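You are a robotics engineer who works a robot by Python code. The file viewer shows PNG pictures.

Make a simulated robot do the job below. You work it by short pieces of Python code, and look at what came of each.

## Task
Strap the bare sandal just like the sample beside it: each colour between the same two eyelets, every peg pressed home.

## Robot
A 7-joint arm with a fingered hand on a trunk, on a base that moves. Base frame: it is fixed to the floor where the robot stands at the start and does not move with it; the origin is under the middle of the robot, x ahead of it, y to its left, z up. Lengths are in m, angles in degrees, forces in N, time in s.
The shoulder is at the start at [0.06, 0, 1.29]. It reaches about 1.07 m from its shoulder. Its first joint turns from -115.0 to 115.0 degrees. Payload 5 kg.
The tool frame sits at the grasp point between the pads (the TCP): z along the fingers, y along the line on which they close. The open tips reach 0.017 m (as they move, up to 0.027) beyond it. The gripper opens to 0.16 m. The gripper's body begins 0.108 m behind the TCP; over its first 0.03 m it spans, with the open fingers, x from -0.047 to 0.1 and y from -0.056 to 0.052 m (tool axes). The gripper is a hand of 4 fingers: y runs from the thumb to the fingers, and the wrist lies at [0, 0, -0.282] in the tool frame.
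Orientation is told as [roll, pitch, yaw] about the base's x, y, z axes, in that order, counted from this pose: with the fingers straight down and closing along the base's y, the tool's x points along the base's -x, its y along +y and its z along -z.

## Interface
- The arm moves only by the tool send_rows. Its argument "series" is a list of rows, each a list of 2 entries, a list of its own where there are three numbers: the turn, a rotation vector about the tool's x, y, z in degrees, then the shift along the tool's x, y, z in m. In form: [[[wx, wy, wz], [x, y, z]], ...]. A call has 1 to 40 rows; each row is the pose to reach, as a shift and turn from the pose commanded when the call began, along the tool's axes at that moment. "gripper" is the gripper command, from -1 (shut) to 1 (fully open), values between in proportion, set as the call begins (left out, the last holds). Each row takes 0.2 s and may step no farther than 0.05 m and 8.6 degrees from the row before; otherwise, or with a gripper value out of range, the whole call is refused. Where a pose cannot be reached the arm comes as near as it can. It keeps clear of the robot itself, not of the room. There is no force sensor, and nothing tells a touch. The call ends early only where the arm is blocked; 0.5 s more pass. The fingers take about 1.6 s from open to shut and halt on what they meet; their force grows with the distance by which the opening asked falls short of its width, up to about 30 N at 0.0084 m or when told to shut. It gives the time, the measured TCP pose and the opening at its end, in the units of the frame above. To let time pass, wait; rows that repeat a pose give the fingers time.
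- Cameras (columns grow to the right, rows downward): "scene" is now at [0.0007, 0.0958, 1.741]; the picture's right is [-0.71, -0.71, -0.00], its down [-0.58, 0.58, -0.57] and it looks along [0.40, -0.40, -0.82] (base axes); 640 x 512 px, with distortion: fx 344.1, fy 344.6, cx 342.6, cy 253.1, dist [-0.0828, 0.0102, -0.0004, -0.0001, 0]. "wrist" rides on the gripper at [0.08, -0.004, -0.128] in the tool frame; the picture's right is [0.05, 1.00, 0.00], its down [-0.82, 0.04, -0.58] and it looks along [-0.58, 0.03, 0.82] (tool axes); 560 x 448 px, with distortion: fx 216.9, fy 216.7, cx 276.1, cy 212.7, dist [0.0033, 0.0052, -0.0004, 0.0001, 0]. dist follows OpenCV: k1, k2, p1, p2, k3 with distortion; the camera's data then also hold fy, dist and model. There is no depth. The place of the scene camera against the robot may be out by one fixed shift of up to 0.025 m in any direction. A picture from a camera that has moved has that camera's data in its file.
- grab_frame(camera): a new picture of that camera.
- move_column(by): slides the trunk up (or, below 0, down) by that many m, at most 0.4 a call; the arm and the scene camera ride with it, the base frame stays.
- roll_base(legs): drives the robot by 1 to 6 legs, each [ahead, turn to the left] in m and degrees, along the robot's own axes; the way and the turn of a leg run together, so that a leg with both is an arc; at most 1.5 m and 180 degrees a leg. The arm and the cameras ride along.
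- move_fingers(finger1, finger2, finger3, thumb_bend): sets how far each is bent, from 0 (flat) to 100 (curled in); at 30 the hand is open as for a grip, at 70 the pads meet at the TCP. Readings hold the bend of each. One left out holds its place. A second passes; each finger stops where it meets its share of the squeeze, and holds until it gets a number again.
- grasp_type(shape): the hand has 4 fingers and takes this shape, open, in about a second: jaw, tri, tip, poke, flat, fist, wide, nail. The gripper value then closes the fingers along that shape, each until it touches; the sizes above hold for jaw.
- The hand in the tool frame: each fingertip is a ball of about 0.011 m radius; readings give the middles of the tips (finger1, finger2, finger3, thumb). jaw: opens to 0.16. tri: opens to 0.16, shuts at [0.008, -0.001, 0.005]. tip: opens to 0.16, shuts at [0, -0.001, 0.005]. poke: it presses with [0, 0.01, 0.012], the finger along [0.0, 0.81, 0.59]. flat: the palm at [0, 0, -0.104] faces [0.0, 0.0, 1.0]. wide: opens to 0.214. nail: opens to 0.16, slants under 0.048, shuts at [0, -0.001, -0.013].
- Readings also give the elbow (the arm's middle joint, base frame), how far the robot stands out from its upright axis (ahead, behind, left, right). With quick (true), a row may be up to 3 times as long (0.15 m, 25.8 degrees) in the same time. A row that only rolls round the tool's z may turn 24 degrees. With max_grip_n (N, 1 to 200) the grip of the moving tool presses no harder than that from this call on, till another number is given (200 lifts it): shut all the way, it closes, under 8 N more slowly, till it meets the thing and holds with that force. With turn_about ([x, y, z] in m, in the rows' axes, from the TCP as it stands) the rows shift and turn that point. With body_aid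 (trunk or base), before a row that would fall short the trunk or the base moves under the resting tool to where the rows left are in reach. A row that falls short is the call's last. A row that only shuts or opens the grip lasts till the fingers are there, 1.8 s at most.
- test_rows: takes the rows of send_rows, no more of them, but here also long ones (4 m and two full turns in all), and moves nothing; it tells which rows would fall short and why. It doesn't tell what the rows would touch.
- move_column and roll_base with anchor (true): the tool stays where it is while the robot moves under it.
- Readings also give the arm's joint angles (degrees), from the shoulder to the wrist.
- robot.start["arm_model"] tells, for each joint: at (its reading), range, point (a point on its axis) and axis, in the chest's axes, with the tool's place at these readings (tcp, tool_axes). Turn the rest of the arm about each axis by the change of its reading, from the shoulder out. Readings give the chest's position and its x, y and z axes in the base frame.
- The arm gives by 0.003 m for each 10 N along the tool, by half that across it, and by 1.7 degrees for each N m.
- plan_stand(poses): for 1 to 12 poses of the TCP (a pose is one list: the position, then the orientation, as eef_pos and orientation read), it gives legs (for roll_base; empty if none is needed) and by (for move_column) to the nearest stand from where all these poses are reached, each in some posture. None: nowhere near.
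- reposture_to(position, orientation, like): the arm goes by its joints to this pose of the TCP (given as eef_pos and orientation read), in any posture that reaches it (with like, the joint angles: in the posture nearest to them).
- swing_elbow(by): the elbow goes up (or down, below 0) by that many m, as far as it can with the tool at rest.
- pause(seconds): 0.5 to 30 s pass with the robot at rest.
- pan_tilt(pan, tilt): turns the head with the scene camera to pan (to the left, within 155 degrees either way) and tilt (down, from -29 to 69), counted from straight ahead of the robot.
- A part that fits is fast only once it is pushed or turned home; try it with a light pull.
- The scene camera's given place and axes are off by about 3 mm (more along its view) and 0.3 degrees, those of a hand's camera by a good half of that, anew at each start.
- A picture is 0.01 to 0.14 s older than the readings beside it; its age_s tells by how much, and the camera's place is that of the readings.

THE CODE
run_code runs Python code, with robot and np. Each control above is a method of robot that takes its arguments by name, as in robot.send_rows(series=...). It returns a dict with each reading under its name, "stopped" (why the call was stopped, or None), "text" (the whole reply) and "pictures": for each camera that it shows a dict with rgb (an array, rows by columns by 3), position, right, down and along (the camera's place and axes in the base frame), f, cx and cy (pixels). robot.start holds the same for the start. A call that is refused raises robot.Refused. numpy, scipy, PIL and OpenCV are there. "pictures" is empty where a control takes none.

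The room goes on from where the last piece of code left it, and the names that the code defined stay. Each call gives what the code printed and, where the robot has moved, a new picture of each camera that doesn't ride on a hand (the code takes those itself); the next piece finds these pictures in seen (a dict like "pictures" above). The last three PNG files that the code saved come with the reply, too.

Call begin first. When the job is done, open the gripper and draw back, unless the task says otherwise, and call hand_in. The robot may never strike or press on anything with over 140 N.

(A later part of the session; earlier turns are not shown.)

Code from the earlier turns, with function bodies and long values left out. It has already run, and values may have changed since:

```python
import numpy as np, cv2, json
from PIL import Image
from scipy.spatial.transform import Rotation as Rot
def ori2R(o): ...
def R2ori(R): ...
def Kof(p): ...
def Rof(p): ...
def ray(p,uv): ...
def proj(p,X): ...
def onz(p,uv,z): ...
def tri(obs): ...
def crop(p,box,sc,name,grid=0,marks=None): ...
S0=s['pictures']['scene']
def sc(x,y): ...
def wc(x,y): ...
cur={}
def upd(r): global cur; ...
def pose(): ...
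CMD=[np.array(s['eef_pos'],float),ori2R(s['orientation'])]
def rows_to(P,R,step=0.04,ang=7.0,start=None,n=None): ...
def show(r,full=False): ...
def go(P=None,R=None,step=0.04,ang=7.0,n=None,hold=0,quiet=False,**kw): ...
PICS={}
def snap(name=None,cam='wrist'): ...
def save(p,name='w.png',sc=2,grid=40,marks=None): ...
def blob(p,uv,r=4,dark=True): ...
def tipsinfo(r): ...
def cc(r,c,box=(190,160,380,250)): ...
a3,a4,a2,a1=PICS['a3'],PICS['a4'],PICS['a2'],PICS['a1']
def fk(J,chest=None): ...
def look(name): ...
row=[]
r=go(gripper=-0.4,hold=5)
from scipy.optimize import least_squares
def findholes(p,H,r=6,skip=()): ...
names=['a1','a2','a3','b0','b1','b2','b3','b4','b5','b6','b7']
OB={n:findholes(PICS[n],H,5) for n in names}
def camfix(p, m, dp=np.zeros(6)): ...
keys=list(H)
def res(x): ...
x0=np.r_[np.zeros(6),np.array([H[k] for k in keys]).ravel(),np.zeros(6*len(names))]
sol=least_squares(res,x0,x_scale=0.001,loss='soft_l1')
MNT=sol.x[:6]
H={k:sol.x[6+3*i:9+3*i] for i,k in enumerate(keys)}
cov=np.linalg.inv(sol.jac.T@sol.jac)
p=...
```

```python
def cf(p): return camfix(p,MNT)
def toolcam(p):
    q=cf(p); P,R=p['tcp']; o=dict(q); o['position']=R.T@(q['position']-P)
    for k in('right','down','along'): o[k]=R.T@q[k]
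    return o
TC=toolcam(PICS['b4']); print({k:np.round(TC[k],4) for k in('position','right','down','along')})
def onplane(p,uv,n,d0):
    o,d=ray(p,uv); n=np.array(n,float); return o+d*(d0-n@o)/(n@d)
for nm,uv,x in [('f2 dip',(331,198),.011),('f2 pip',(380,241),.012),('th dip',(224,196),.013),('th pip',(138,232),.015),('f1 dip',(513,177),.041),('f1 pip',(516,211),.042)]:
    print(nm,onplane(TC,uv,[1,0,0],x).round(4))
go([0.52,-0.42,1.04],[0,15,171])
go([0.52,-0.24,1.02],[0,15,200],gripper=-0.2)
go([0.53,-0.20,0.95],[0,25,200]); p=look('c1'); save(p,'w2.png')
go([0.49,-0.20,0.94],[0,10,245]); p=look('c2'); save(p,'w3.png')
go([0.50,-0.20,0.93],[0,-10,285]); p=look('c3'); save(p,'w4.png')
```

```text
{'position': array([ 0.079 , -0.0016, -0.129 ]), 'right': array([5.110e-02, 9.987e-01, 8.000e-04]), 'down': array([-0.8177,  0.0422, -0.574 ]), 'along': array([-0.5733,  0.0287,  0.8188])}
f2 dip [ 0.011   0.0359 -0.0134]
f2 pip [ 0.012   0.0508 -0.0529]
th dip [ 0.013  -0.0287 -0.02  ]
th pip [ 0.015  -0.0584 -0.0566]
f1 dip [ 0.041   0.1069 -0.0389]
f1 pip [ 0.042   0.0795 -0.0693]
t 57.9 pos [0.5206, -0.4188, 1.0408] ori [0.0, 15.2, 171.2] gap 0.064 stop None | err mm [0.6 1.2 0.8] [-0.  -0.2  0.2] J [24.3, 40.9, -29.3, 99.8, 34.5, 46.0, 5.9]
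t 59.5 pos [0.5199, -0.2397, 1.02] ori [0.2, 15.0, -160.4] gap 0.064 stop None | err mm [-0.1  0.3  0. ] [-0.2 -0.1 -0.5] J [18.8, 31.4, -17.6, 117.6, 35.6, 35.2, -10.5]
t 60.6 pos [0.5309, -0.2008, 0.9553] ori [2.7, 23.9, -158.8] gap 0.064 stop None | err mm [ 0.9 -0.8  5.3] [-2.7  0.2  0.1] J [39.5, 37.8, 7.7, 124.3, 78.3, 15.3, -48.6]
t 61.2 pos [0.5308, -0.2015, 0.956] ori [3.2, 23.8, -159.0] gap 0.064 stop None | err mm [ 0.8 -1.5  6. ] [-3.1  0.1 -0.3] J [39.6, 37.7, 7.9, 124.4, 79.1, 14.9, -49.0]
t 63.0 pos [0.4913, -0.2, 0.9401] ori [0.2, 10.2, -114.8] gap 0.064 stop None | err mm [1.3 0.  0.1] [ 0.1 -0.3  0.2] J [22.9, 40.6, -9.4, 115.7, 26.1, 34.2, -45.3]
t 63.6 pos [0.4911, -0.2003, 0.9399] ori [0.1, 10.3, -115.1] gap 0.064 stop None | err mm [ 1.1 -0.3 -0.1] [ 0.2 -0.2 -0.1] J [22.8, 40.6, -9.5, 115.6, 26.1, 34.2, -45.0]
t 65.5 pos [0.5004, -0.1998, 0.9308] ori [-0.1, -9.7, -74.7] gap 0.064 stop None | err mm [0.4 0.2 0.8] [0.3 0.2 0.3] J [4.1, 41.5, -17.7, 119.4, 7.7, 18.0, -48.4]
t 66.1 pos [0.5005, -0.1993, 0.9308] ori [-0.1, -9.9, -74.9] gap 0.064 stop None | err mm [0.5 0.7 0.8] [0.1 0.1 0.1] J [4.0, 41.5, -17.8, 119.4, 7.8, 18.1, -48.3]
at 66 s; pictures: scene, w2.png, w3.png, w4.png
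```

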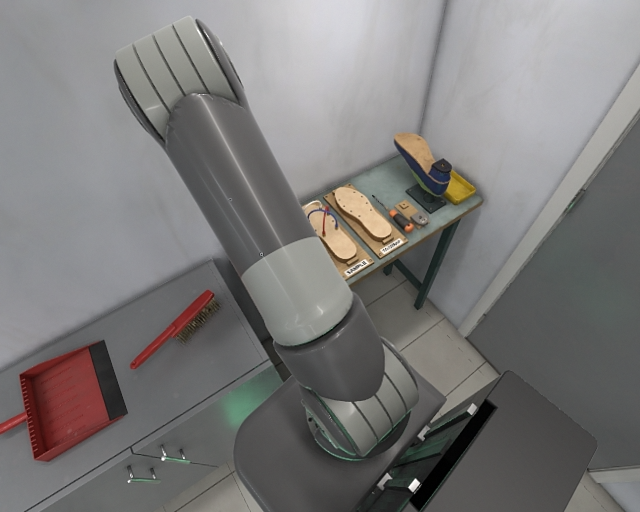

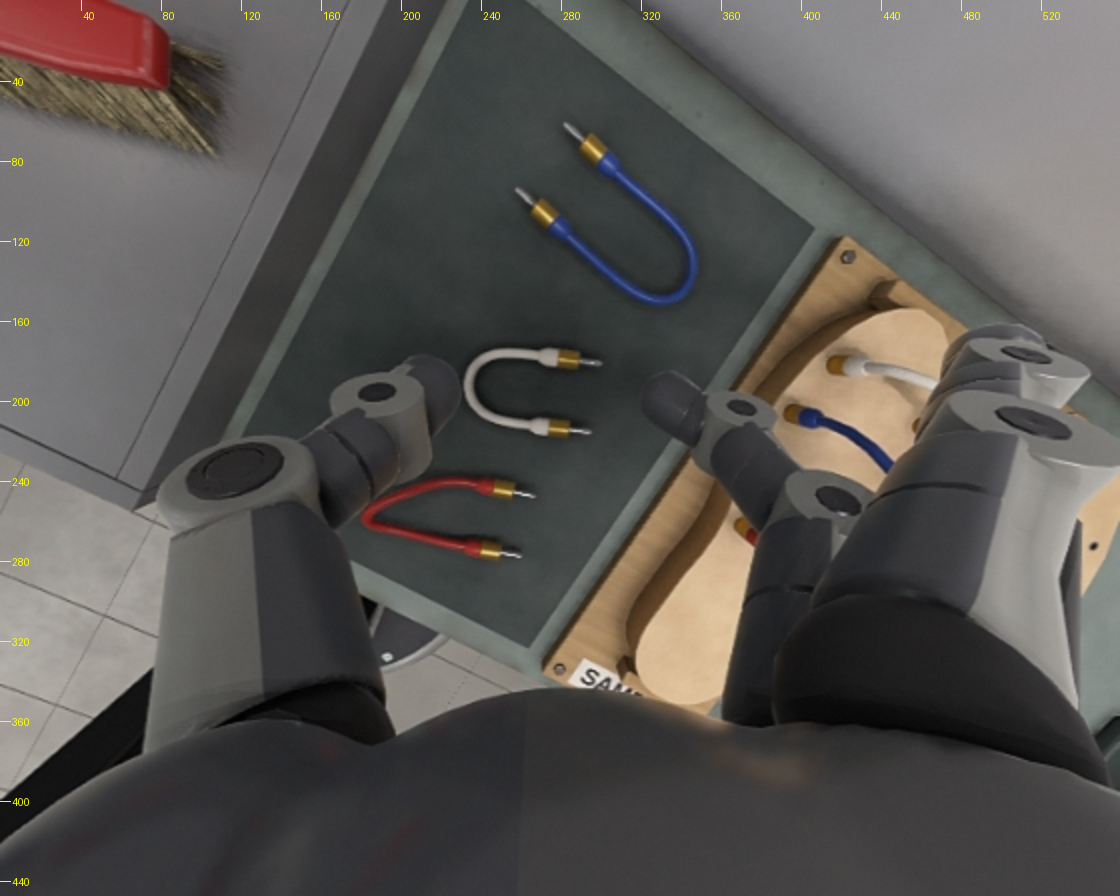

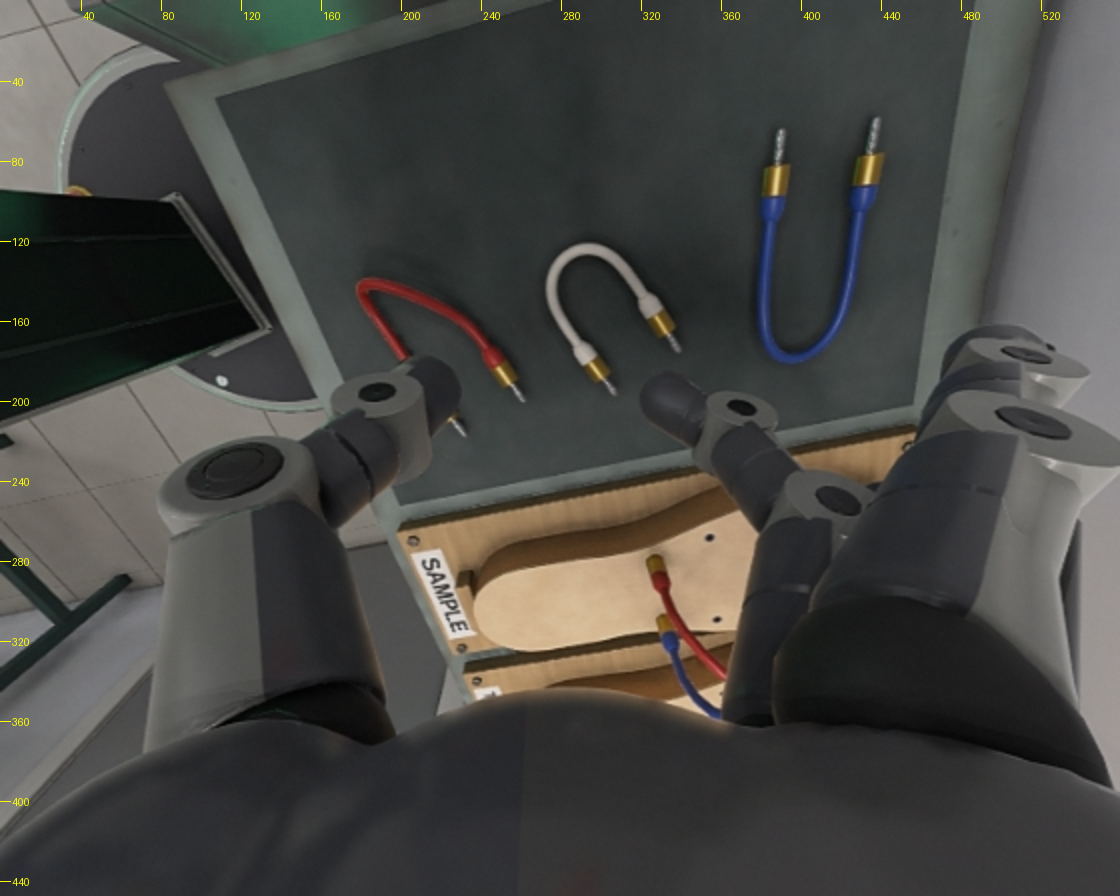

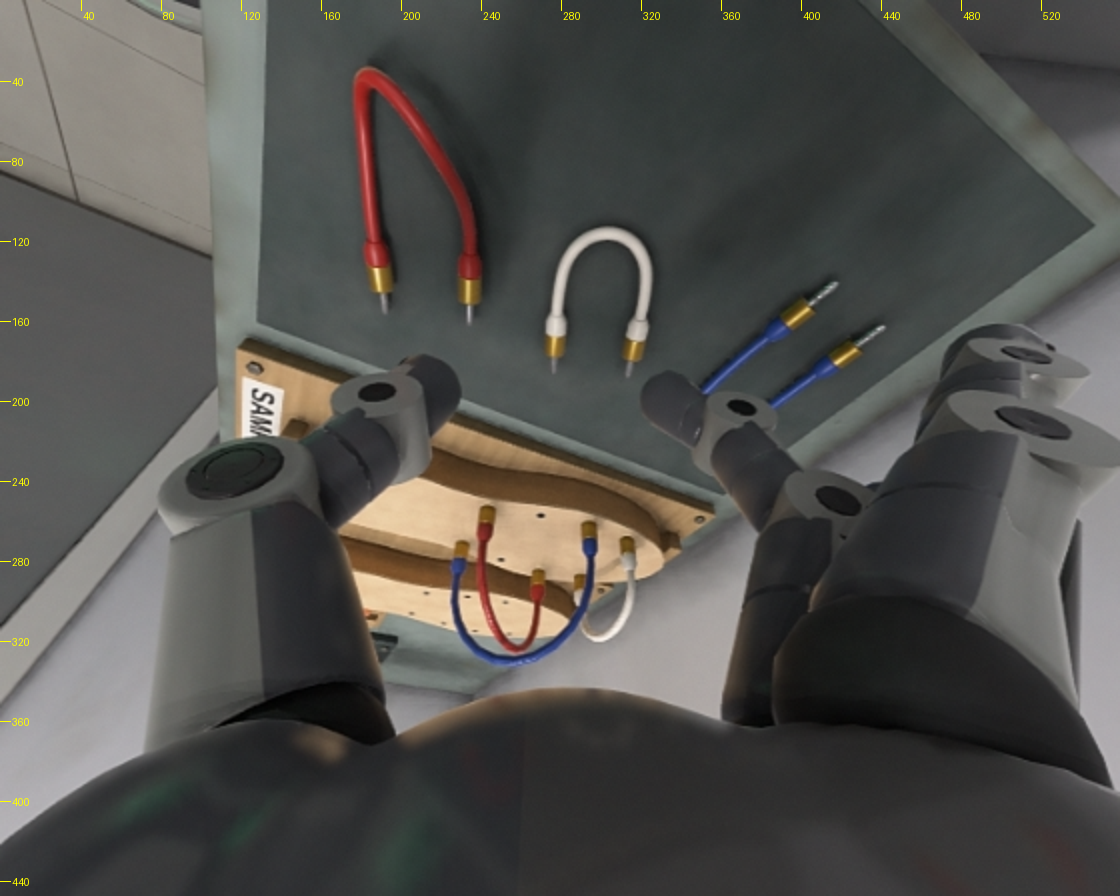

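```python
c1,c2,c3=[cf(PICS[n]) for n in('c1','c2','c3')]
def hsv(p): return cv2.cvtColor(p['rgb'],cv2.COLOR_RGB2HSV).astype(float)
def brass(p):
    r,g,b=[p['rgb'][:,:,i].astype(float) for i in range(3)]
    return np.clip(((np.minimum(r,g*1.25)-b)/(r+g+b+30)-0.10)/0.08,0,1)
def cent(m,uv,r):
    u,v=uv; yy,xx=np.mgrid[0:m.shape[0],0:m.shape[1]]
    for i in range(3):
        w=m*(((xx-u)**2+(yy-v)**2)<r*r); u,v=(w*xx).sum()/w.sum(),(w*yy).sum()/w.sum()
    return np.array([u,v])
F={'Rn':(0.4216,-0.215,0.862),'Rf':(0.4603,-0.2077,0.862),'Wn':(0.5058,-0.2242,0.862),'Wf':(0.5431,-0.214,0.862),'Bn':(0.606,-0.171,0.862),'Bf':(0.644,-0.182,0.862)}
V={n:cf(PICS[n]) for n in('c1','c2','c3','a4','b0','b3','b1')}
BM={n:brass(V[n]) for n in V}
for k in F:
    obs=[]
    for n in ('c1','c2','c3','a4','b0'):
        if k=='Rn' and n=='c2': continue
        obs.append((V[n],cent(BM[n],proj(V[n],F[k])[0],11)))
    X,e=tri(obs); F[k]=X; print(k,X.round(4),e)
print('red apex',tri([(c2,(181,143)),(c3,(183,37)),(c1,(184,258)),(V['a4'],(375,38))]))
print('white apex',tri([(c2,(287,124.5)),(c3,(303,116)),(c1,(234,195)),(V['a4'],(324.5,143))]))
print('blue apex',tri([(c2,(395,178)),(c1,(341,146)),(V['a4'],(247,210))]))
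crop(c3,(170,100,450,200),4,'w2.png',10)
crop(c2,(260,50,450,210),6,'w3.png',10)
crop(c3,(210,240,340,340),8,'w4.png',10)
```

```text
Rn [ 0.4221 -0.2137  0.861 ] [array([-0.5,  0.4]), array([-0.4, -0.7]), array([-0.3,  1.2]), array([-0.5,  0.1])]
Rf [ 0.4609 -0.2066  0.8606] [array([-0.6,  0.2]), array([-0.1,  0.6]), array([-0. , -0.8]), array([-0.3,  1. ]), array([-0.4,  0. ])]
Wn [ 0.507  -0.2235  0.8601] [array([-0.4,  0.1]), array([-0.2,  0.6]), array([-0.1, -0.8]), array([-0.2,  1. ]), array([-0.1, -0. ])]
Wf [ 0.5453 -0.2132  0.8602] [array([-0.5, -0.1]), array([-0.3,  0.7]), array([-0.1, -0.7]), array([-0.2,  0.8]), array([-0.2,  0. ])]
Bn [ 0.6097 -0.1705  0.8606] [array([-0.9, -0.3]), array([-0.5,  0.5]), array([-0.1, -0.2]), array([-0.3,  0.7]), array([-0.3, -0.2])]
Bf [ 0.648  -0.1818  0.8602] [array([-0.9, -0.5]), array([-0.5,  0.5]), array([-0.3, -0.1]), array([-0.3,  0.7]), array([-0.1, -0.3])]
red apex (array([ 0.41802878, -0.14098575,  0.86463236]), [array([0.4, 0.5]), array([2.7, 0. ]), array([-1.4,  1. ]), array([-1. , -0.4])])
white apex (array([ 0.51216264, -0.16579642,  0.85872154]), [array([-4.3,  4.5]), array([1.2, 1.7]), array([-1. , -4.5]), array([ 0.1, -0.3])])
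blue apex (array([ 0.60218345, -0.25454047,  0.86721743]), [array([2., 2.]), array([-0.7, -1.1]), array([ 0.9, -1.5])])
at 66 s; pictures: w2.png, w3.png, w4.png
```

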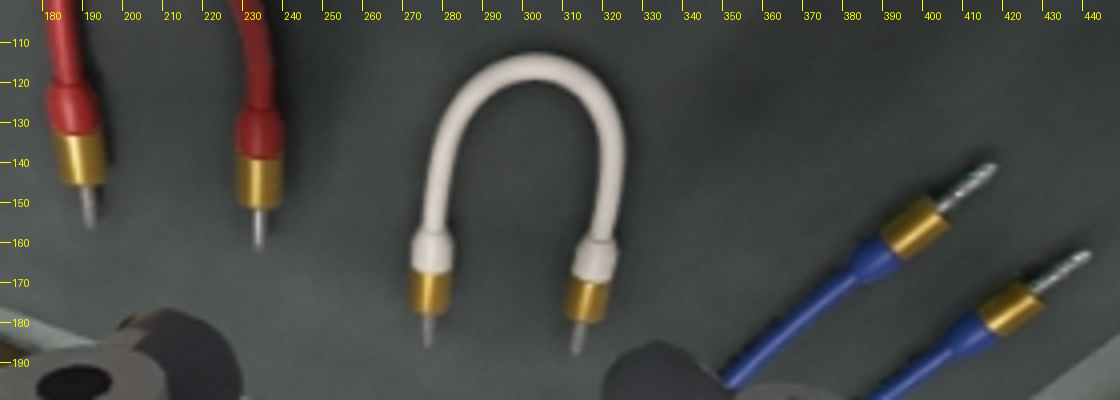

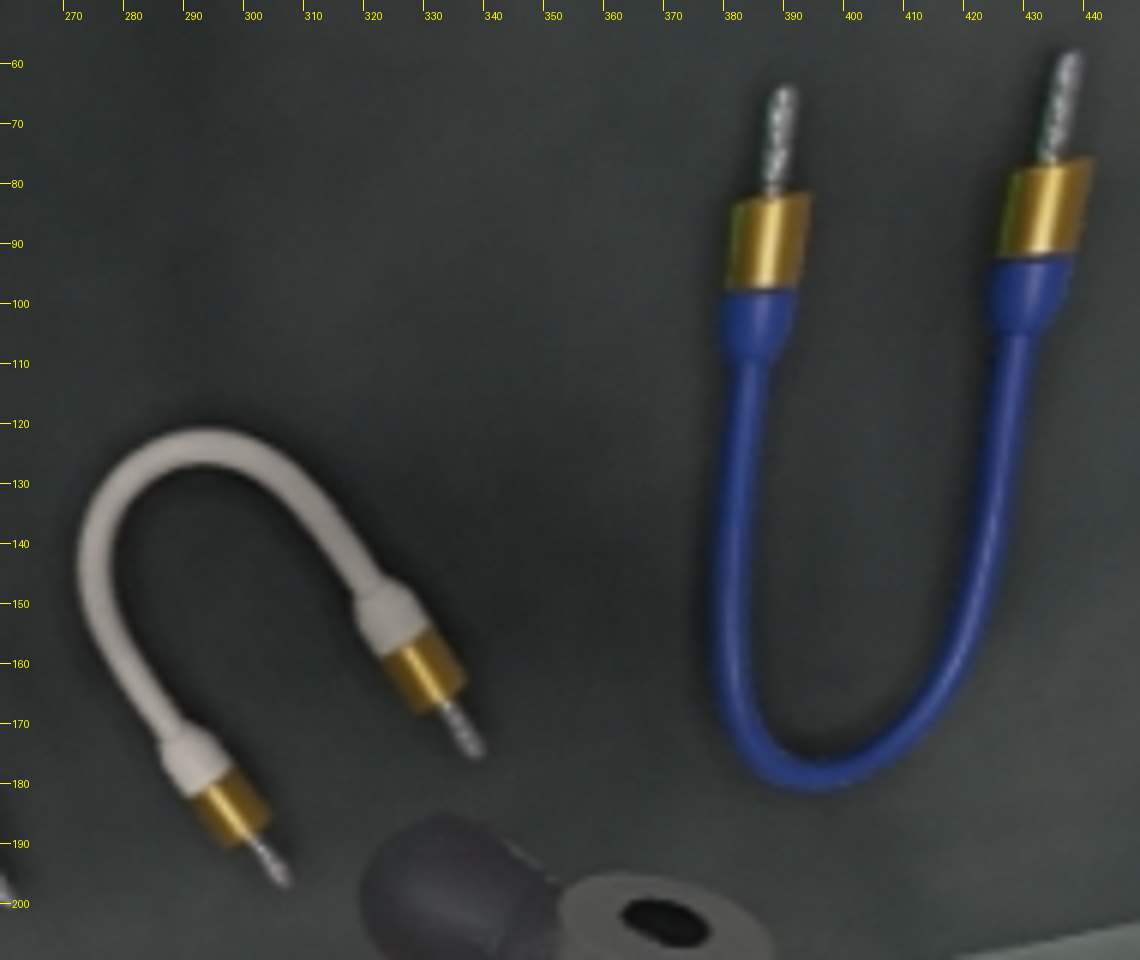

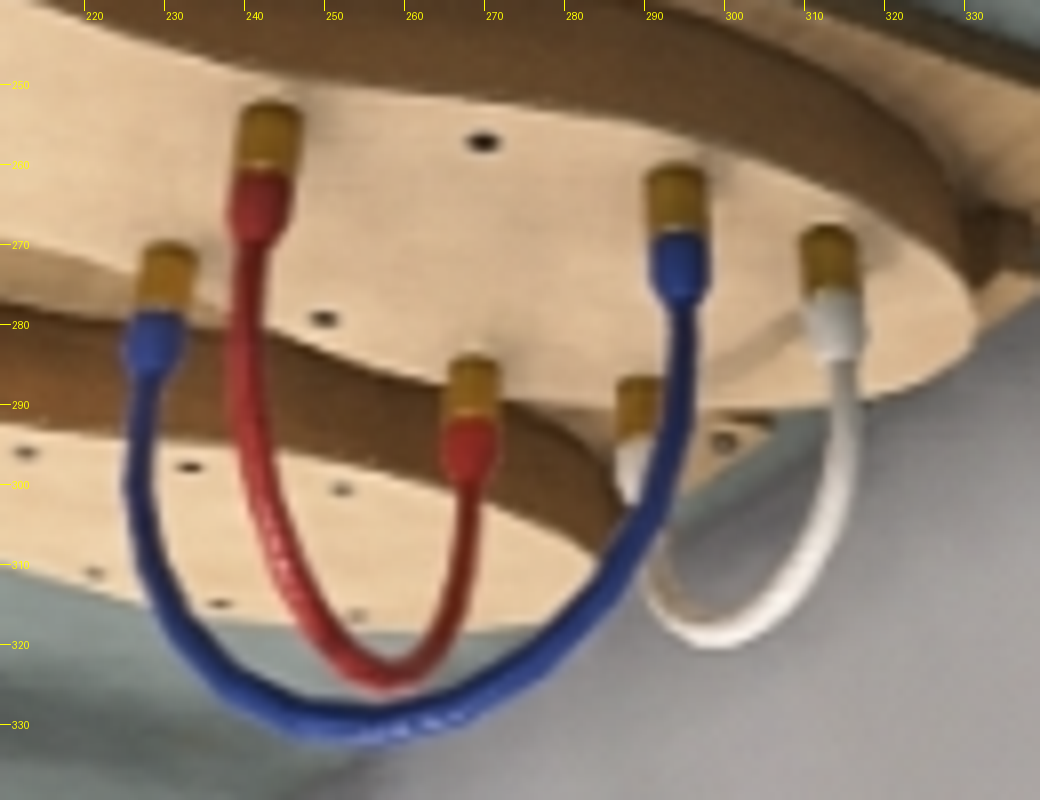

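```python
zc=0.8603
pts=[(390.2,63.5),(388.2,82),(386.2,97.7),(385,110),(381,90),(393.5,89)]
Q=[onz(c2,u,zc) for u in pts]
print('pin',np.linalg.norm(Q[0]-Q[1]),'ferr',np.linalg.norm(Q[1]-Q[2]),'boot',np.linalg.norm(Q[2]-Q[3]),'dia',np.linalg.norm(Q[4]-Q[5]))
# sample holes
b3=cf(PICS['b3']); a3c=cf(PICS['a3'])
SO=(onz(a3c,(239,138),0.8887)-H['R3']+onz(a3c,(294.4,150.2),0.8887)-H['L3'])/2; print('sample offset',SO,onz(a3c,(239,138),0.8887)-H['R3'])
def arc(A,B,h,n=30):
    t=np.linspace(0,np.pi,n); P=(A+B)/2+np.outer(-np.cos(t),(B-A)/2); P[:,2]=A[2]+0.02+(h-0.02)*np.sin(t)
    leg=lambda Q:np.array([Q+[0,0,z] for z in (0.003,0.009,0.015)])
    return np.vstack([leg(A),P,leg(B)[::-1]])
mk=[]
SA={'w':arc(H['L1']+SO,H['R1']+SO,0.06),'r':arc(H['L4']+SO,H['R2']+SO,0.07),'b':arc(H['L2']+SO,H['R4']+SO,0.078)}
crop(c3,(210,240,340,340),8,'w4.png',10,marks=proj(c3,np.vstack(list(SA.values()))))
b2=cf(PICS['b2'])
for nm,uv,z in [('drv tip',(349,177),.86),('handle0',(347,245),.87),('handle1',(346,316),.87),('block',(366,232),.865),('cube',(385,246),.875),('heel',(287,307),.8887),('toe',(288,119),.8887),('brd',(255,110),.863),('brd',(331,115),.863),('brd',(244,326),.863),('brd',(322,327),.863),('mat',(154,108),.856)]: print(nm,onz(b2,uv,z).round(3))
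b7=cf(PICS['b7'])
print('cube',tri([(b2,(385,246)),(b7,(419,191))]))
print('handle end',tri([(b2,(346.5,310)),(cf(a1),(189,59))]))
print('plate',tri([(b7,(478,145)),(cf(a2),(18,52))]))
```

```text
pin 0.013499991062202552 ferr 0.012144796004006066 boot 0.010036653951076122 dia 0.010960181396176109
sample offset [2.16104989e-02 1.34930888e-01 6.27641959e-05] [2.16364009e-02 1.35050909e-01 7.82507008e-05]
drv tip [ 0.53 -0.59  0.86]
handle0 [ 0.432 -0.572  0.87 ]
handle1 [ 0.33  -0.558  0.87 ]
block [ 0.446 -0.604  0.865]
cube [ 0.425 -0.625  0.875]
heel [ 0.363 -0.475  0.889]
toe [ 0.614 -0.506  0.889]
brd [ 0.642 -0.463  0.863]
brd [ 0.624 -0.573  0.863]
brd [ 0.332 -0.41   0.863]
brd [ 0.315 -0.523  0.863]
mat [ 0.663 -0.317  0.856]
cube (array([ 0.41853479, -0.63880595,  0.84718869]), [array([-0.1, -0. ]), array([ 0.2, -0. ])])
handle end (array([ 0.34439388, -0.55682105,  0.88187774]), [array([0.3, 0. ]), array([0.2, 0. ])])
plate (array([ 0.44852662, -0.69914176,  0.86396471]), [array([ 0.3, -0. ]), array([0.4, 0.1])])
at 66 s; pictures: w4.png
```

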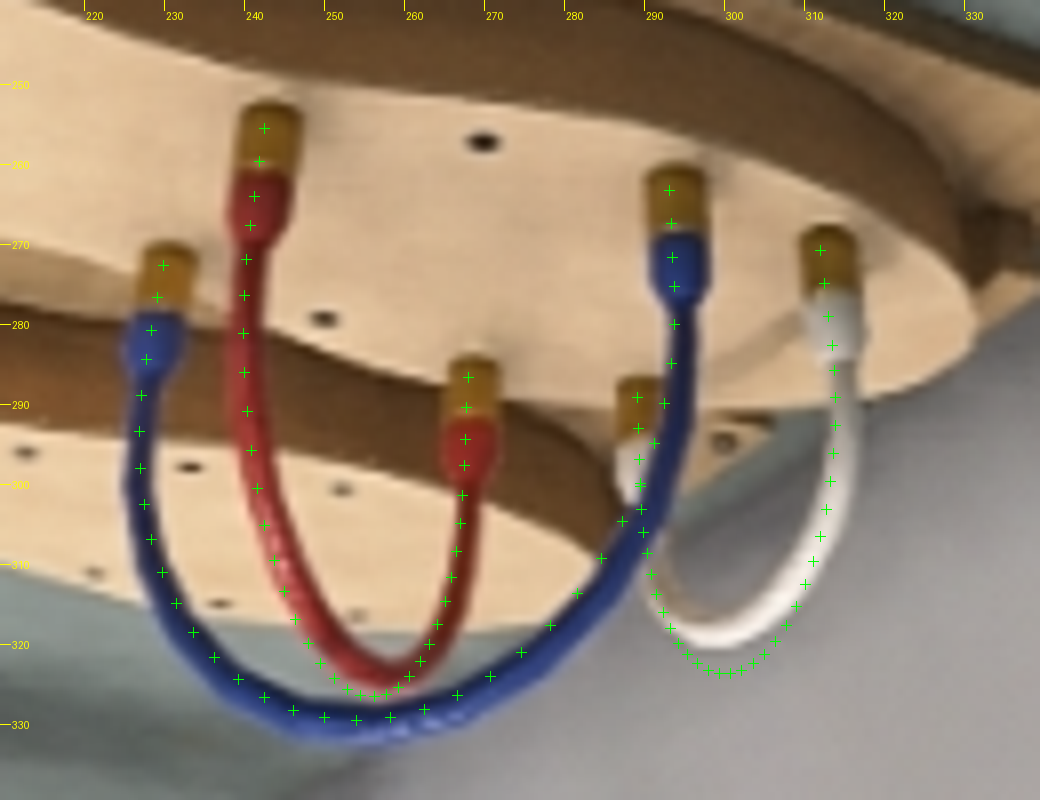

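```python
ZM=0.8553; ZS=0.8887
SA={'w':arc(H['L1']+SO,H['R1']+SO,0.056),'r':arc(H['L4']+SO,H['R2']+SO,0.069),'b':arc(H['L2']+SO,H['R4']+SO,0.08)}
def seg(a,b,r0,r1=None,n=6):
    r1=r0 if r1 is None else r1
    return [np.r_[np.array(a)*(1-t)+np.array(b)*t,r0*(1-t)+r1*t] for t in np.linspace(0,1,n)]
def handsph(gap=0.01):
    e=(gap-0.01)/2; S={}
    S['f2']=seg([0,.016+e,.006],[0,.034+e,-.0134],.011,n=4)+seg([0,.034+e,-.0134],[0,.05+e*.6,-.053],.0125,.014)+seg([0,.05+e*.6,-.053],[0,.045,-.105],.014)
    S['th']=seg([0,-.018-e,.004],[0,-.031-e,-.02],.013,n=4)+seg([0,-.031-e,-.02],[0,-.058-e*.6,-.057],.0145,.017)+seg([0,-.058-e*.6,-.057],[0,-.04,-.105],.017)
    for k,x in(('f1',.03),('f3',-.03)):
        S[k]=seg([x,.123,-.012],[x,.107,-.039],.011,n=4)+seg([x,.107,-.039],[x,.0795,-.069],.013)+seg([x,.0795,-.069],[x,.045,-.105],.014)
    S['palm']=[[x,y,z,.02] for x in(-.03,0,.03) for y in(-.037,0,.037) for z in(-.125,-.15,-.18)]
    S['cam']=[[x,y,z,.018] for x in(.06,.085) for y in(-.015,.015) for z in(-.125,-.15)]
    S['wrist']=seg([0,0,-.2],[0,0,-.33],.05,.065)
    return {k:np.array(v,float) for k,v in S.items()}
ub=np.array([np.cos(np.radians(-9.1)),np.sin(np.radians(-9.1)),0]); vb=np.array([-ub[1],ub[0],0])
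def boxd(P,c,hs):
    L=np.stack([(P-c)@ub,(P-c)@vb,P[:,2]-c[2]],1); q=np.abs(L)-hs
    return np.linalg.norm(np.clip(q,0,None),axis=1)+np.clip(q.max(1),None,0)
SC=np.array([0.4885,-0.4905,0])
def soled(P,off):
    u=(P-SC-off)@ub; v=(P-SC-off)@vb
    w=np.interp(u,[-.128,-.12,-.10,-.03,0,.045,.08,.11,.127],[.005,.022,.033,.032,.038,.047,.042,.026,.005])
    dh=np.hypot(np.clip(np.abs(v)-w,0,None),np.clip(np.abs(u)-.128,0,None)); dz=P[:,2]-ZS
    return np.where(dh>0,np.hypot(dh,np.clip(dz,0,None)),dz)
def capd(P,pts,r): return np.linalg.norm(P[:,None]-np.array(pts)[None],axis=2).min(1)-r
def line(a,b,n=15): return np.linspace(a,b,n)
EXTRA={}
def obst(P):
    D={'bench':boxd(P,np.array([0.505,-0.47,ZM-0.02]),np.array([.185,.43,.02])),
       'wall':((0.745+0.16*P[:,1])-P[:,0])*0.987,
       'cab':boxd(P,np.array([0.56,0.45,0.45]),np.array([.26,.48,.45])),
       'boards':boxd(P,np.array([0.489,-0.425,0.855]),np.array([.158,.126,.008])),
       'sole':soled(P,0*SO),'ssole':soled(P,SO*[1,1,0]),
       'sstraps':capd(P,np.vstack(list(SA.values())),.005),
       'handle':capd(P,line([.345,-.558,.869],[.425,-.572,.869]),.015),'shaft':capd(P,line([.43,-.573,.867],[.53,-.59,.858]),.004),
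       'block':boxd(P,np.array([0.385,-0.62,0.86]),np.array([.06,.025,.018])),
       'shoe':np.minimum(capd(P,line([.36,-.71,.96],[.55,-.755,.97]),.05),capd(P,line([.39,-.725,.86],[.39,-.725,.96]),.03)),
       'plate':boxd(P,np.array([0.40,-0.735,0.856]),np.array([.06,.05,.009]))}
    for k,(pts,r) in EXTRA.items(): D[k]=capd(P,pts,r)
    return D
def clear(P,R,gap=0.01,lim=0.02,ign=()):
    R=ori2R(R) if np.shape(R)==(3,) else R; out=[]
    for k,S in handsph(gap).items():
        W=S[:,:3]@R.T+P
        for o,d in obst(W).items():
            m=(d-S[:,3]).min()
            if m<lim and (k,o) not in ign and o not in ign: out.append((round(m*1000,1),k,o))
    return sorted(out)
print('c1 pose',clear(np.array([0.53,-0.20,0.95]),[0,25,200],0.064))
def trace(p,uvs,z): return np.array([onz(p,u,z) for u in uvs])
def dens(P,n=5): return np.vstack([np.linspace(P[i],P[i+1],n) for i in range(len(P)-1)])
EXTRA['blueP']=(np.vstack([dens(trace(c2,[(388,84),(385,106)],zc)),dens(trace(c2,[(434,78),(429,102)],zc))]),.005)
EXTRA['blueC']=(dens(trace(c2,[(390,64),(385,110),(381,140),(382,165),(386,175),(395,179),(410,173),(420,158),(426,130),(429,105),(438,59)],zc)),.0028)
EXTRA['redC']=(dens(trace(c3,[(192,156),(187,120),(183,80),(181,42),(186,37),(200,52),(220,80),(232,108),(234,161)],zc)),.005)
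# peg axes
PG={}
for k,(tip,bt) in {'Wn':((276.3,186),(277.5,157)),'Wf':((313.5,187.7),(319.5,159)),'Rn':((192,156),(187,120.5)),'Rf':((234,161.5),(234,126))}.items():
    d=onz(c3,tip,zc)-onz(c3,bt,zc); PG[k]=d/np.linalg.norm(d); print(k,np.degrees(np.arctan2(d[1],d[0])),np.linalg.norm(d),onz(c3,tip,zc).round(4))
for k,(tip,bt) in {'Wn':((307.5,197),(288.5,172)),'Wf':((339.5,175.5),(321,147.5))}.items():
    d=onz(c2,tip,zc)-onz(c2,bt,zc); print(k,np.degrees(np.arctan2(d[1],d[0])),np.linalg.norm(d),onz(c2,tip,zc).round(4))
CP=np.array([0,0,0.005])
for th in (58,62,66,70):
    R=ori2R([0,th-90,286]); C=F['Wn']-PG['Wn']*0.007; C[2]=ZM+0.0122
    print(th,clear(C-R@CP,R,0.02,0.012))
for th in (50,58,62,66):
    R=ori2R([0,th,171]); C=H['L1']+[0,0,0.0135]
    print(th,clear(C-R@CP,R,0.02,0.02))
```

```text
c1 pose [(np.float64(-0.1), 'f3', 'sstraps')]
Wn -73.78430411545213 0.03473093947226888 [ 0.512  -0.2404  0.8603]
Wf -74.39139871140767 0.034789861230363574 [ 0.5505 -0.2299  0.8603]
Rn -80.47765312697989 0.03387464832548305 [ 0.4248 -0.2319  0.8603]
Rf -79.78541002053778 0.03508068985347291 [ 0.4639 -0.2251  0.8603]
Wn -74.47251370341735 0.034891568438011625 [ 0.5119 -0.2402  0.8603]
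Wf -74.51596174281548 0.03566595567214028 [ 0.5504 -0.2302  0.8603]
58 [(np.float64(-7.4), 'f1', 'blueC'), (np.float64(-0.3), 'f1', 'bench'), (np.float64(0.0), 'th', 'bench'), (np.float64(0.4), 'f2', 'bench'), (np.float64(1.7), 'f1', 'blueP'), (np.float64(2.7), 'th', 'redC')]
62 [(np.float64(-5.1), 'f1', 'blueC'), (np.float64(0.1), 'th', 'bench'), (np.float64(0.3), 'f2', 'bench'), (np.float64(2.1), 'f1', 'bench'), (np.float64(2.7), 'f1', 'blueP'), (np.float64(2.8), 'th', 'redC')]
66 [(np.float64(-2.9), 'f1', 'blueC'), (np.float64(0.1), 'th', 'bench'), (np.float64(0.3), 'f2', 'bench'), (np.float64(2.8), 'th', 'redC'), (np.float64(3.7), 'f1', 'blueP'), (np.float64(4.5), 'f1', 'bench')]
70 [(np.float64(-0.6), 'f1', 'blueC'), (np.float64(0.1), 'th', 'bench'), (np.float64(0.3), 'f2', 'bench'), (np.float64(2.8), 'th', 'redC'), (np.float64(4.9), 'f1', 'blueP'), (np.float64(6.9), 'f1', 'bench')]
50 [(np.float64(-6.5), 'th', 'sstraps'), (np.float64(1.9), 'f2', 'sole'), (np.float64(5.4), 'th', 'sole'), (np.float64(16.6), 'f3', 'shaft')]
58 [(np.float64(-3.6), 'th', 'sstraps'), (np.float64(2.0), 'f2', 'sole'), (np.float64(5.3), 'th', 'sole'), (np.float64(12.3), 'f3', 'shaft'), (np.float64(15.3), 'f3', 'sole'), (np.float64(19.5), 'f3', 'bench')]
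62 [(np.float64(-2.4), 'th', 'sstraps'), (np.float64(2.1), 'f2', 'sole'), (np.float64(5.2), 'th', 'sole'), (np.float64(10.3), 'f3', 'shaft'), (np.float64(10.3), 'f3', 'sole'), (np.float64(17.5), 'f3', 'bench'), (np.float64(19.4), 'th', 'ssole')]
66 [(np.float64(-1.2), 'th', 'sstraps'), (np.float64(2.2), 'f2', 'sole'), (np.float64(5.2), 'th', 'sole'), (np.float64(5.5), 'f3', 'sole'), (np.float64(8.5), 'f3', 'shaft'), (np.float64(15.5), 'f3', 'bench'), (np.float64(17.1), 'th', 'ssole'), (np.float64(19.0), 'palm', 'sole')]
at 66 s; pictures: none, as the robot has not moved
```

```python
_clear=clear
def clear(*a,**k): return [(float(x),y,z) for x,y,z in _clear(*a,**k)]
for th in (56,60,64):
    R=ori2R([0,th-90,286]); C=F['Wf']-PG['Wf']*0.007; C[2]=ZM+0.0122
    print(th,clear(C-R@CP,R,0.016,0.03))
for yaw in (160,171,180):
  for th in (56,60,64):
    R=ori2R([0,th,yaw]); C=H['R1']+[0,0,0.0135]
    print(yaw,th,clear(C-R@CP,R,0.02,0.02))
R=ori2R([0,-30,286]); C=F['Wf']-PG['Wf']*0.007; C[2]=ZM+0.0122
print(robot.test_rows(series=rows_to(C-R@CP,R))['text'])
print(cur['text'])
for uv in [(106,40),(60,150),(72,254),(140,20)]: print([onz(c1,uv,z).round(3) for z in (0.8,0.85,0.9)])
print('cab corner',tri([(S0,(213,261)),(cf(PICS['a4']),(357,250))]), tri([(S0,(272,365)),(c1,(68,255))]))
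```

```text
56 [(-1.5, 'f1', 'bench'), (0.0, 'th', 'bench'), (0.4, 'f2', 'bench'), (11.4, 'f1', 'blueC'), (20.0, 'f2', 'blueP'), (20.5, 'f2', 'blueC'), (22.1, 'f1', 'blueP'), (26.5, 'cam', 'cab'), (26.6, 'f3', 'blueP'), (28.7, 'f3', 'blueC')]
60 [(0.1, 'th', 'bench'), (0.3, 'f2', 'bench'), (0.9, 'f1', 'bench'), (12.0, 'f1', 'blueC'), (20.3, 'f2', 'blueP'), (20.4, 'f2', 'blueC'), (22.5, 'f1', 'blueP'), (26.1, 'f3', 'blueP'), (28.3, 'f3', 'blueC')]
64 [(0.1, 'th', 'bench'), (0.3, 'f2', 'bench'), (3.3, 'f1', 'bench'), (12.7, 'f1', 'blueC'), (20.3, 'f2', 'blueC'), (20.6, 'f2', 'blueP'), (23.0, 'f1', 'blueP'), (25.6, 'f3', 'blueP'), (27.8, 'f3', 'blueC'), (29.6, 'f3', 'bench')]
160 56 [(1.2, 'th', 'sole'), (5.2, 'f2', 'sole')]
160 60 [(1.1, 'th', 'sole'), (5.2, 'f2', 'sole'), (18.6, 'f3', 'bench')]
160 64 [(1.1, 'th', 'sole'), (5.3, 'f2', 'sole'), (16.5, 'f3', 'bench'), (18.6, 'f3', 'block')]
171 56 [(1.2, 'th', 'sole'), (6.0, 'f2', 'sole')]
171 60 [(1.1, 'th', 'sole'), (6.1, 'f2', 'sole'), (18.6, 'f3', 'bench')]
171 64 [(1.1, 'th', 'sole'), (6.1, 'f2', 'sole'), (16.5, 'f3', 'bench')]
180 56 [(1.2, 'th', 'sole'), (6.9, 'f2', 'sole')]
180 60 [(1.1, 'th', 'sole'), (7.0, 'f2', 'sole'), (18.6, 'f3', 'bench')]
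180 64 [(1.1, 'th', 'sole'), (7.0, 'f2', 'sole'), (16.5, 'f3', 'bench')]
every row is in reach
fingertips at the last pose, as now bent (base frame): [[0.654, -0.137, 0.87], [0.585, -0.195, 0.866], [0.668, -0.187, 0.9], [0.501, -0.218, 0.868]]
time: 66.1
eef_pos: [0.5005, -0.1993, 0.9308]
orientation: [-0.1, -9.9, -74.9]
finger_gap: 0.064
shape: tip
bend: [2.0, 54.0, 1.0, 54.0]
fingertips: [[0.0302, 0.1254, -0.0151], [0.0003, 0.0432, 0.0063], [-0.0301, 0.1249, -0.0145], [0.0006, -0.0444, 0.0036]]
joint angles: [4.0, 41.5, -17.8, 119.4, 7.8, 18.1, -48.3]
elbow: [0.3448, -0.034, 1.554]
trunk travel left (down, up): [-0.899, 0.091]
robot x, y, heading: [0.0004, -0.0009, 0.0]
stands out: [0.645, 0.302, 0.345, 0.345]
chest position: [-0.0002, 0.0011, 1.2899]
chest axes: [[1.0, 0.0, -0.0001], [0.0, 1.0, 0.0], [0.0001, 0.0, 1.0]]
head pan, tilt: [-44.9, 55.5]
[array([0.613, 0.036, 0.8  ]), array([ 0.602, -0.001,  0.85 ]), array([ 0.591, -0.037,  0.9  ])]
[array([0.47 , 0.056, 0.8  ]), array([0.483, 0.016, 0.85 ]), array([ 0.495, -0.024,  0.9  ])]
[array([0.338, 0.012, 0.8  ]), array([ 0.372, -0.021,  0.85 ]), array([ 0.406, -0.053,  0.9  ])]
[array([0.649, 0.007, 0.8  ]), array([ 0.632, -0.025,  0.85 ]), array([ 0.615, -0.057,  0.9  ])]
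cab corner (array([ 0.75678938, -0.03775685,  0.77749225]), [array([0. , 0.1]), array([-0. ,  0.1])]) (array([0.33118344, 0.03117638, 0.78904927]), [array([ 3.1, -0.4]), array([-5.2, -4.3])])
at 66 s; pictures: scene
```

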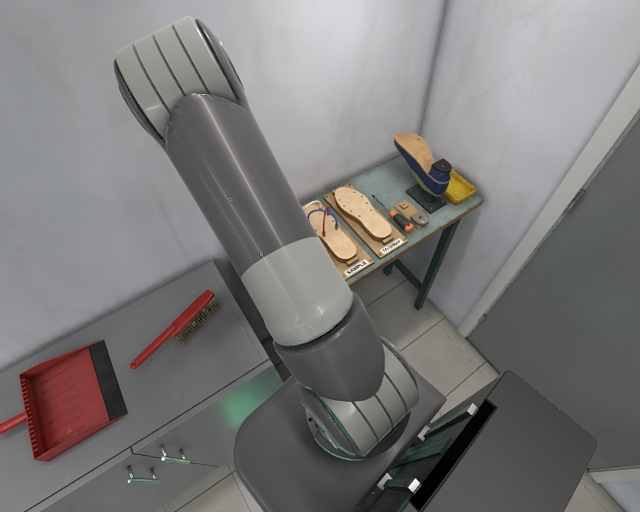

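```python
def pathclear(P,R,gap,lim=0.01,ign=(),n=12):
    R=ori2R(R) if np.shape(R)==(3,) else R
    rv=Rot.from_matrix(CMD[1].T@R).as_rotvec(); w={}
    for t in np.linspace(0,1,n+1)[1:]:
        for d,k,o in clear(CMD[0]*(1-t)+np.array(P)*t,CMD[1]@Rot.from_rotvec(rv*t).as_matrix(),gap,lim,ign):
            if (k,o) not in w or d<w[(k,o)][0]: w[(k,o)]=(d,round(float(t),2))
    return w
def circ(p,C,r,n=24):
    d=np.array(C)-p['position']; d/=np.linalg.norm(d); e1=np.cross(d,[0.3,0.5,0.8]); e1/=np.linalg.norm(e1); e2=np.cross(d,e1)
    return proj(p,[np.array(C)+r*(np.cos(t)*e1+np.sin(t)*e2) for t in np.linspace(0,2*np.pi,n,endpoint=False)])
def gam(p,g=0.7): return np.clip(255*(p['rgb']/255.)**g,0,255).astype(np.uint8)
Rw=ori2R([0,-28,287]); Cw=F['Wf']-PG['Wf']*0.0085; Cw[2]=ZM+0.0122; Pw=Cw-Rw@CP
print(pathclear(Pw+[0,0,0.02],Rw,0.064))
go(Pw+[0,0,0.02],Rw,gripper=-0.76,hold=3); p=look('d1'); tipsinfo(cur)
t=np.array(cur['fingertips'])
mk=np.vstack([circ(TC,t[1],.011),circ(TC,t[3],.013),proj(cf(p),[F['Wf'],F['Wn']])])
crop(gam(p),(200,100,360,250),7,'w2.png',10,marks=mk); save(p,'w.png')
```

```text
{}
t 67.7 pos [0.543, -0.2024, 0.8918] ori [-0.1, -27.8, -72.9] gap 0.0175 stop None | err mm [ 0.7  0.4 -0.1] [0.2 0.1 0.1] J [-20.5, 56.7, -33.9, 117.1, 13.9, 4.3, -30.9]
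t 68.3 pos [0.5429, -0.2024, 0.8918] ori [-0.1, -27.8, -73.0] gap 0.0192 stop None | err mm [ 0.6  0.4 -0.1] [ 0.2  0.1 -0. ] J [-20.5, 56.7, -33.9, 117.1, 13.9, 4.3, -30.9]
tip gap 0.0192 bend [1.0, 65.0, 2.0, 65.0] [[0.0302, 0.1237, -0.0145], [-0.0001, 0.019, 0.0056], [-0.0297, 0.1235, -0.0149], [-0.0002, -0.0219, 0.0036]]
at 68 s; pictures: scene, w2.png, w.png
```

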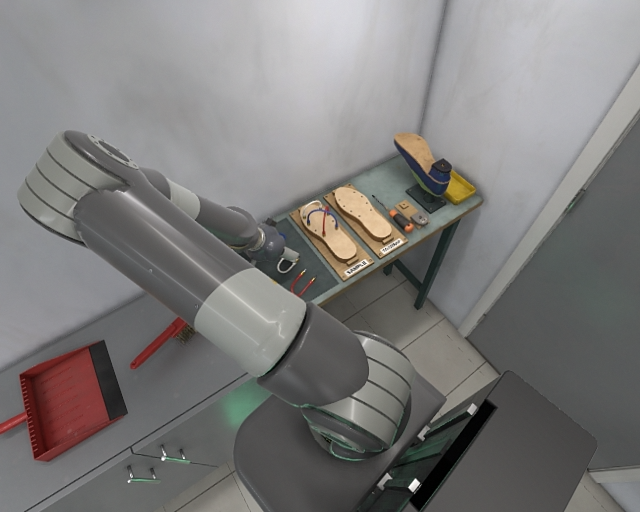

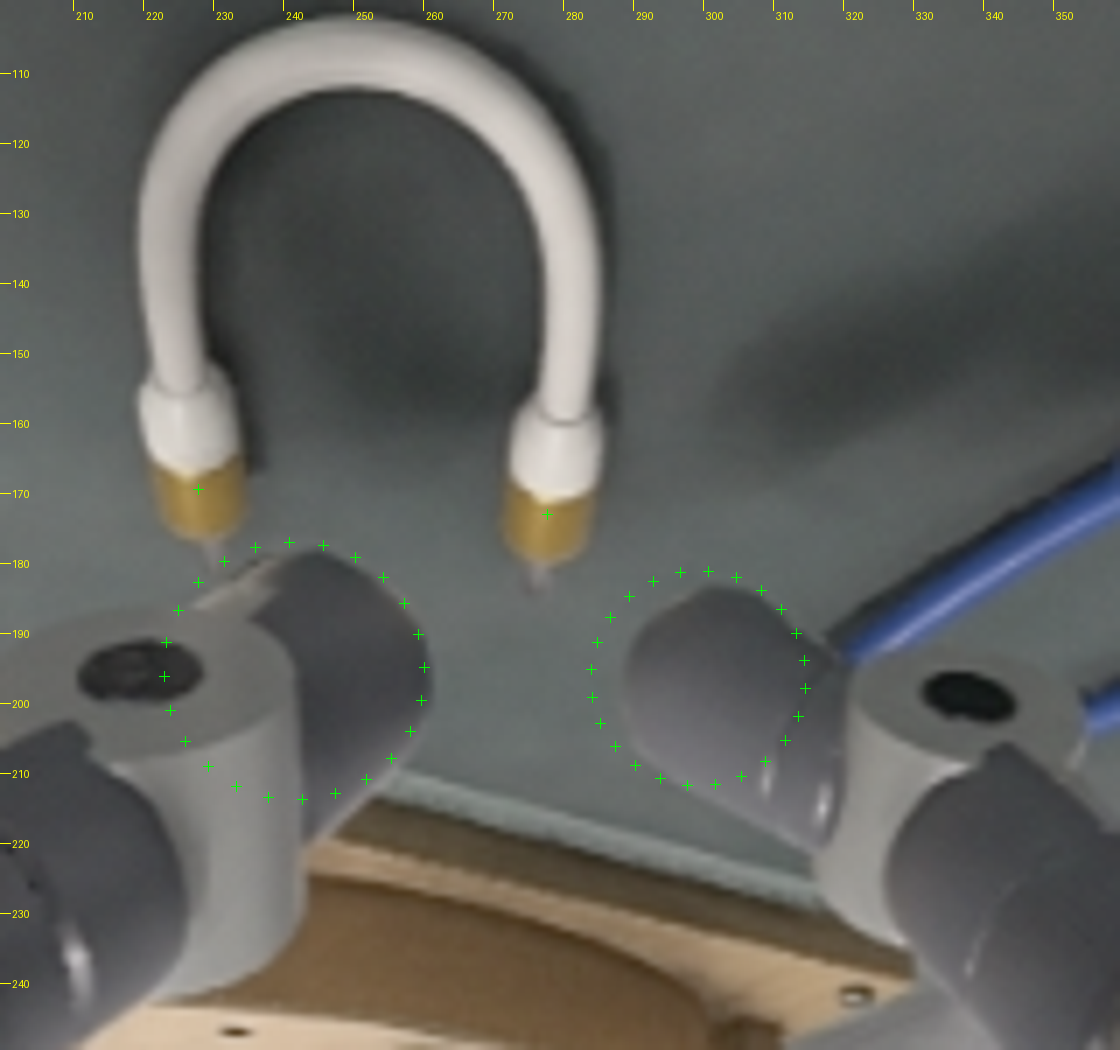

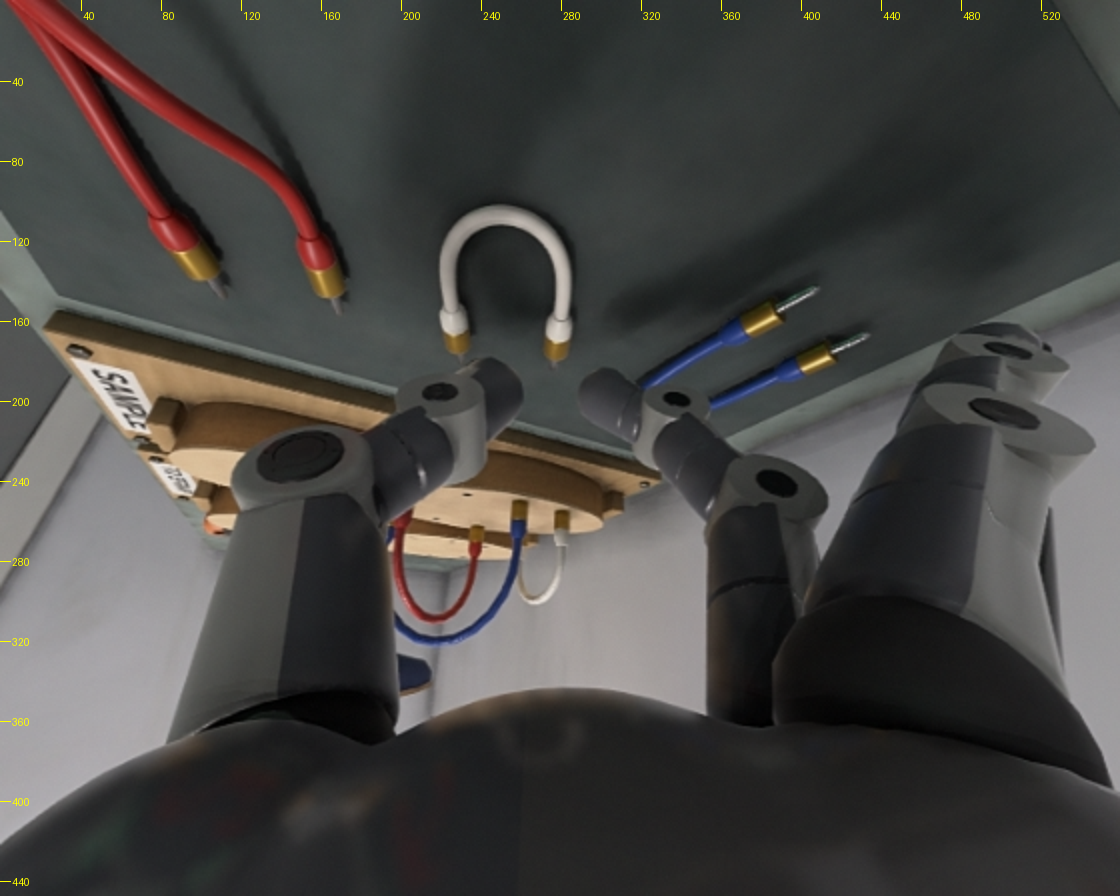

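```python
print('mid',onplane(TC,(275,197),[1,0,0],0), onplane(TC,(261,196),[1,0,0],0),onplane(TC,(289,198),[1,0,0],0))
P,R=p['tcp']; fw=onz(cf(p),(277.3,173.3),zc); print(fw, R.T@(fw+[0,0,0.02]-P))
go(Pw+[0,0,0.006],Rw,step=0.01); p=look('d2'); 
crop(gam(p),(200,120,360,250),6,'w2.png',10,marks=proj(cf(p),[F['Wf'],F['Wn']]))
```

```text
mid [0.         0.00158537 0.00322016] [ 0.         -0.00835353  0.00374198] [0.         0.01150563 0.00269769]
[ 0.54506141 -0.2135933   0.8603    ] [-0.00466429 -0.00117865  0.01546179]
t 69.0 pos [0.5434, -0.2033, 0.8765] ori [-0.1, -27.8, -73.0] gap 0.0193 stop None | err mm [ 1.1 -0.5 -1.4] [ 0.2  0.1 -0. ] J [-19.8, 58.5, -33.0, 116.2, 14.4, 3.1, -30.1]
t 69.6 pos [0.5433, -0.2031, 0.8767] ori [-0.1, -27.8, -73.0] gap 0.0193 stop None | err mm [ 1.  -0.3 -1.2] [ 0.2  0.1 -0. ] J [-19.8, 58.5, -33.0, 116.2, 14.4, 3.1, -30.1]
at 70 s; pictures: scene, w2.png
```

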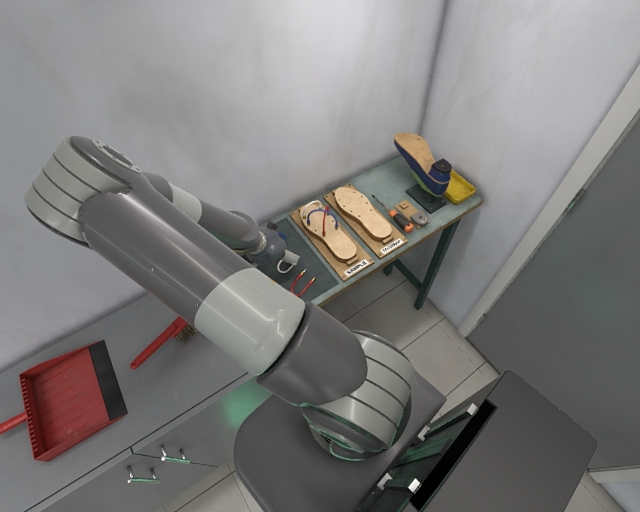

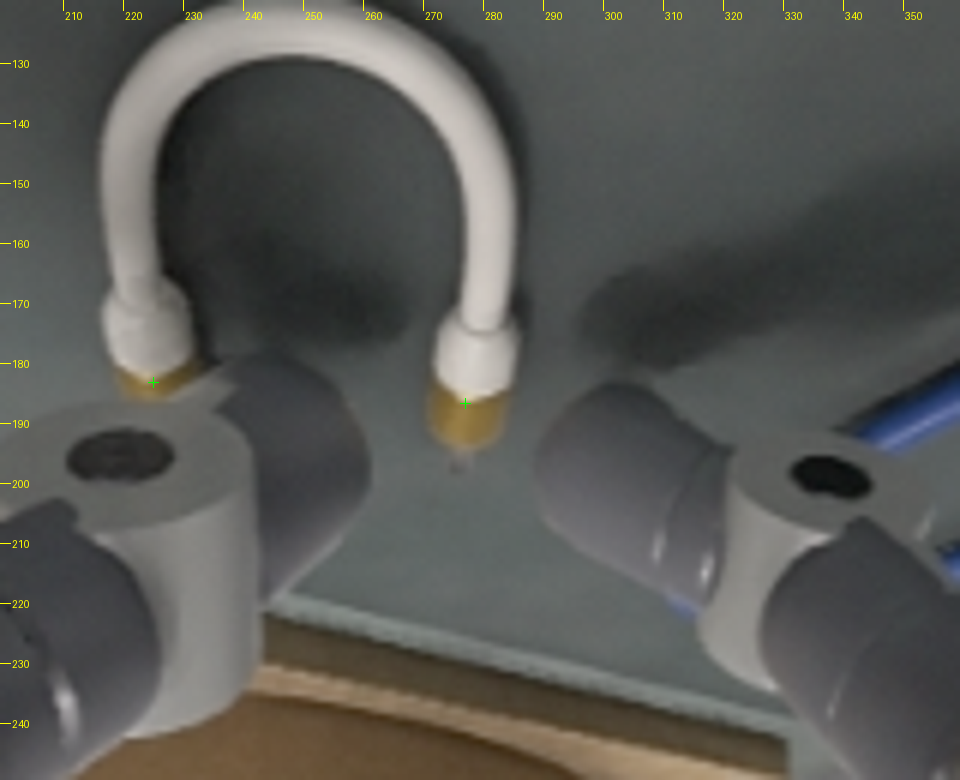

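```python
go(Pw+Rw[:,1]*0.001,Rw,step=0.004); p=look('d3'); i1=crop(gam(p),(210,140,340,240),5,None,10)
r=go(gripper=-1,max_grip_n=10,hold=3); tipsinfo(r); p=look('d4'); tipsinfo(cur); i2=crop(gam(p),(210,140,340,240),5,None,10)
Image.fromarray(np.hstack([i1,i2])).save('w2.png')
```

```text
t 70.3 pos [0.5444, -0.2035, 0.8716] ori [-0.1, -27.9, -72.9] gap 0.0193 stop None | err mm [ 1.1 -1.  -0.3] [0.1 0.1 0.1] J [-19.6, 59.3, -32.7, 115.6, 14.6, 3.0, -29.9]
t 70.9 pos [0.5444, -0.2035, 0.8714] ori [-0.2, -27.9, -72.9] gap 0.0193 stop None | err mm [ 1.1 -1.  -0.5] [0.  0.2 0. ] J [-19.7, 59.4, -32.8, 115.5, 14.6, 3.1, -29.9]
t 72.8 pos [0.5442, -0.2034, 0.8717] ori [-0.1, -27.9, -73.0] gap 0.0 stop None | err mm [ 0.9 -0.9 -0.2] [ 0.1  0.1 -0. ] J [-19.7, 59.3, -32.7, 115.6, 14.6, 2.9, -29.8]
tip gap 0.0 bend [12.0, 71.0, 9.0, 70.0] [[0.03, 0.1136, -0.006], [0.0003, 0.0069, 0.0048], [-0.0297, 0.1149, -0.0062], [0.0004, -0.012, 0.0042]]
t 73.4 pos [0.5444, -0.2033, 0.872] ori [0.0, -27.9, -73.0] gap 0.0 stop None | err mm [ 1.1 -0.8  0.1] [ 0.1  0.  -0. ] J [-19.7, 59.2, -32.7, 115.7, 14.7, 2.9, -29.8]
tip gap 0.0 bend [13.0, 71.0, 12.0, 70.0] [[0.03, 0.1121, -0.0031], [0.0003, 0.0069, 0.0048], [-0.03, 0.1102, -0.004], [0.0007, -0.0106, 0.0037]]
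at 73 s; pictures: scene, w2.png
```

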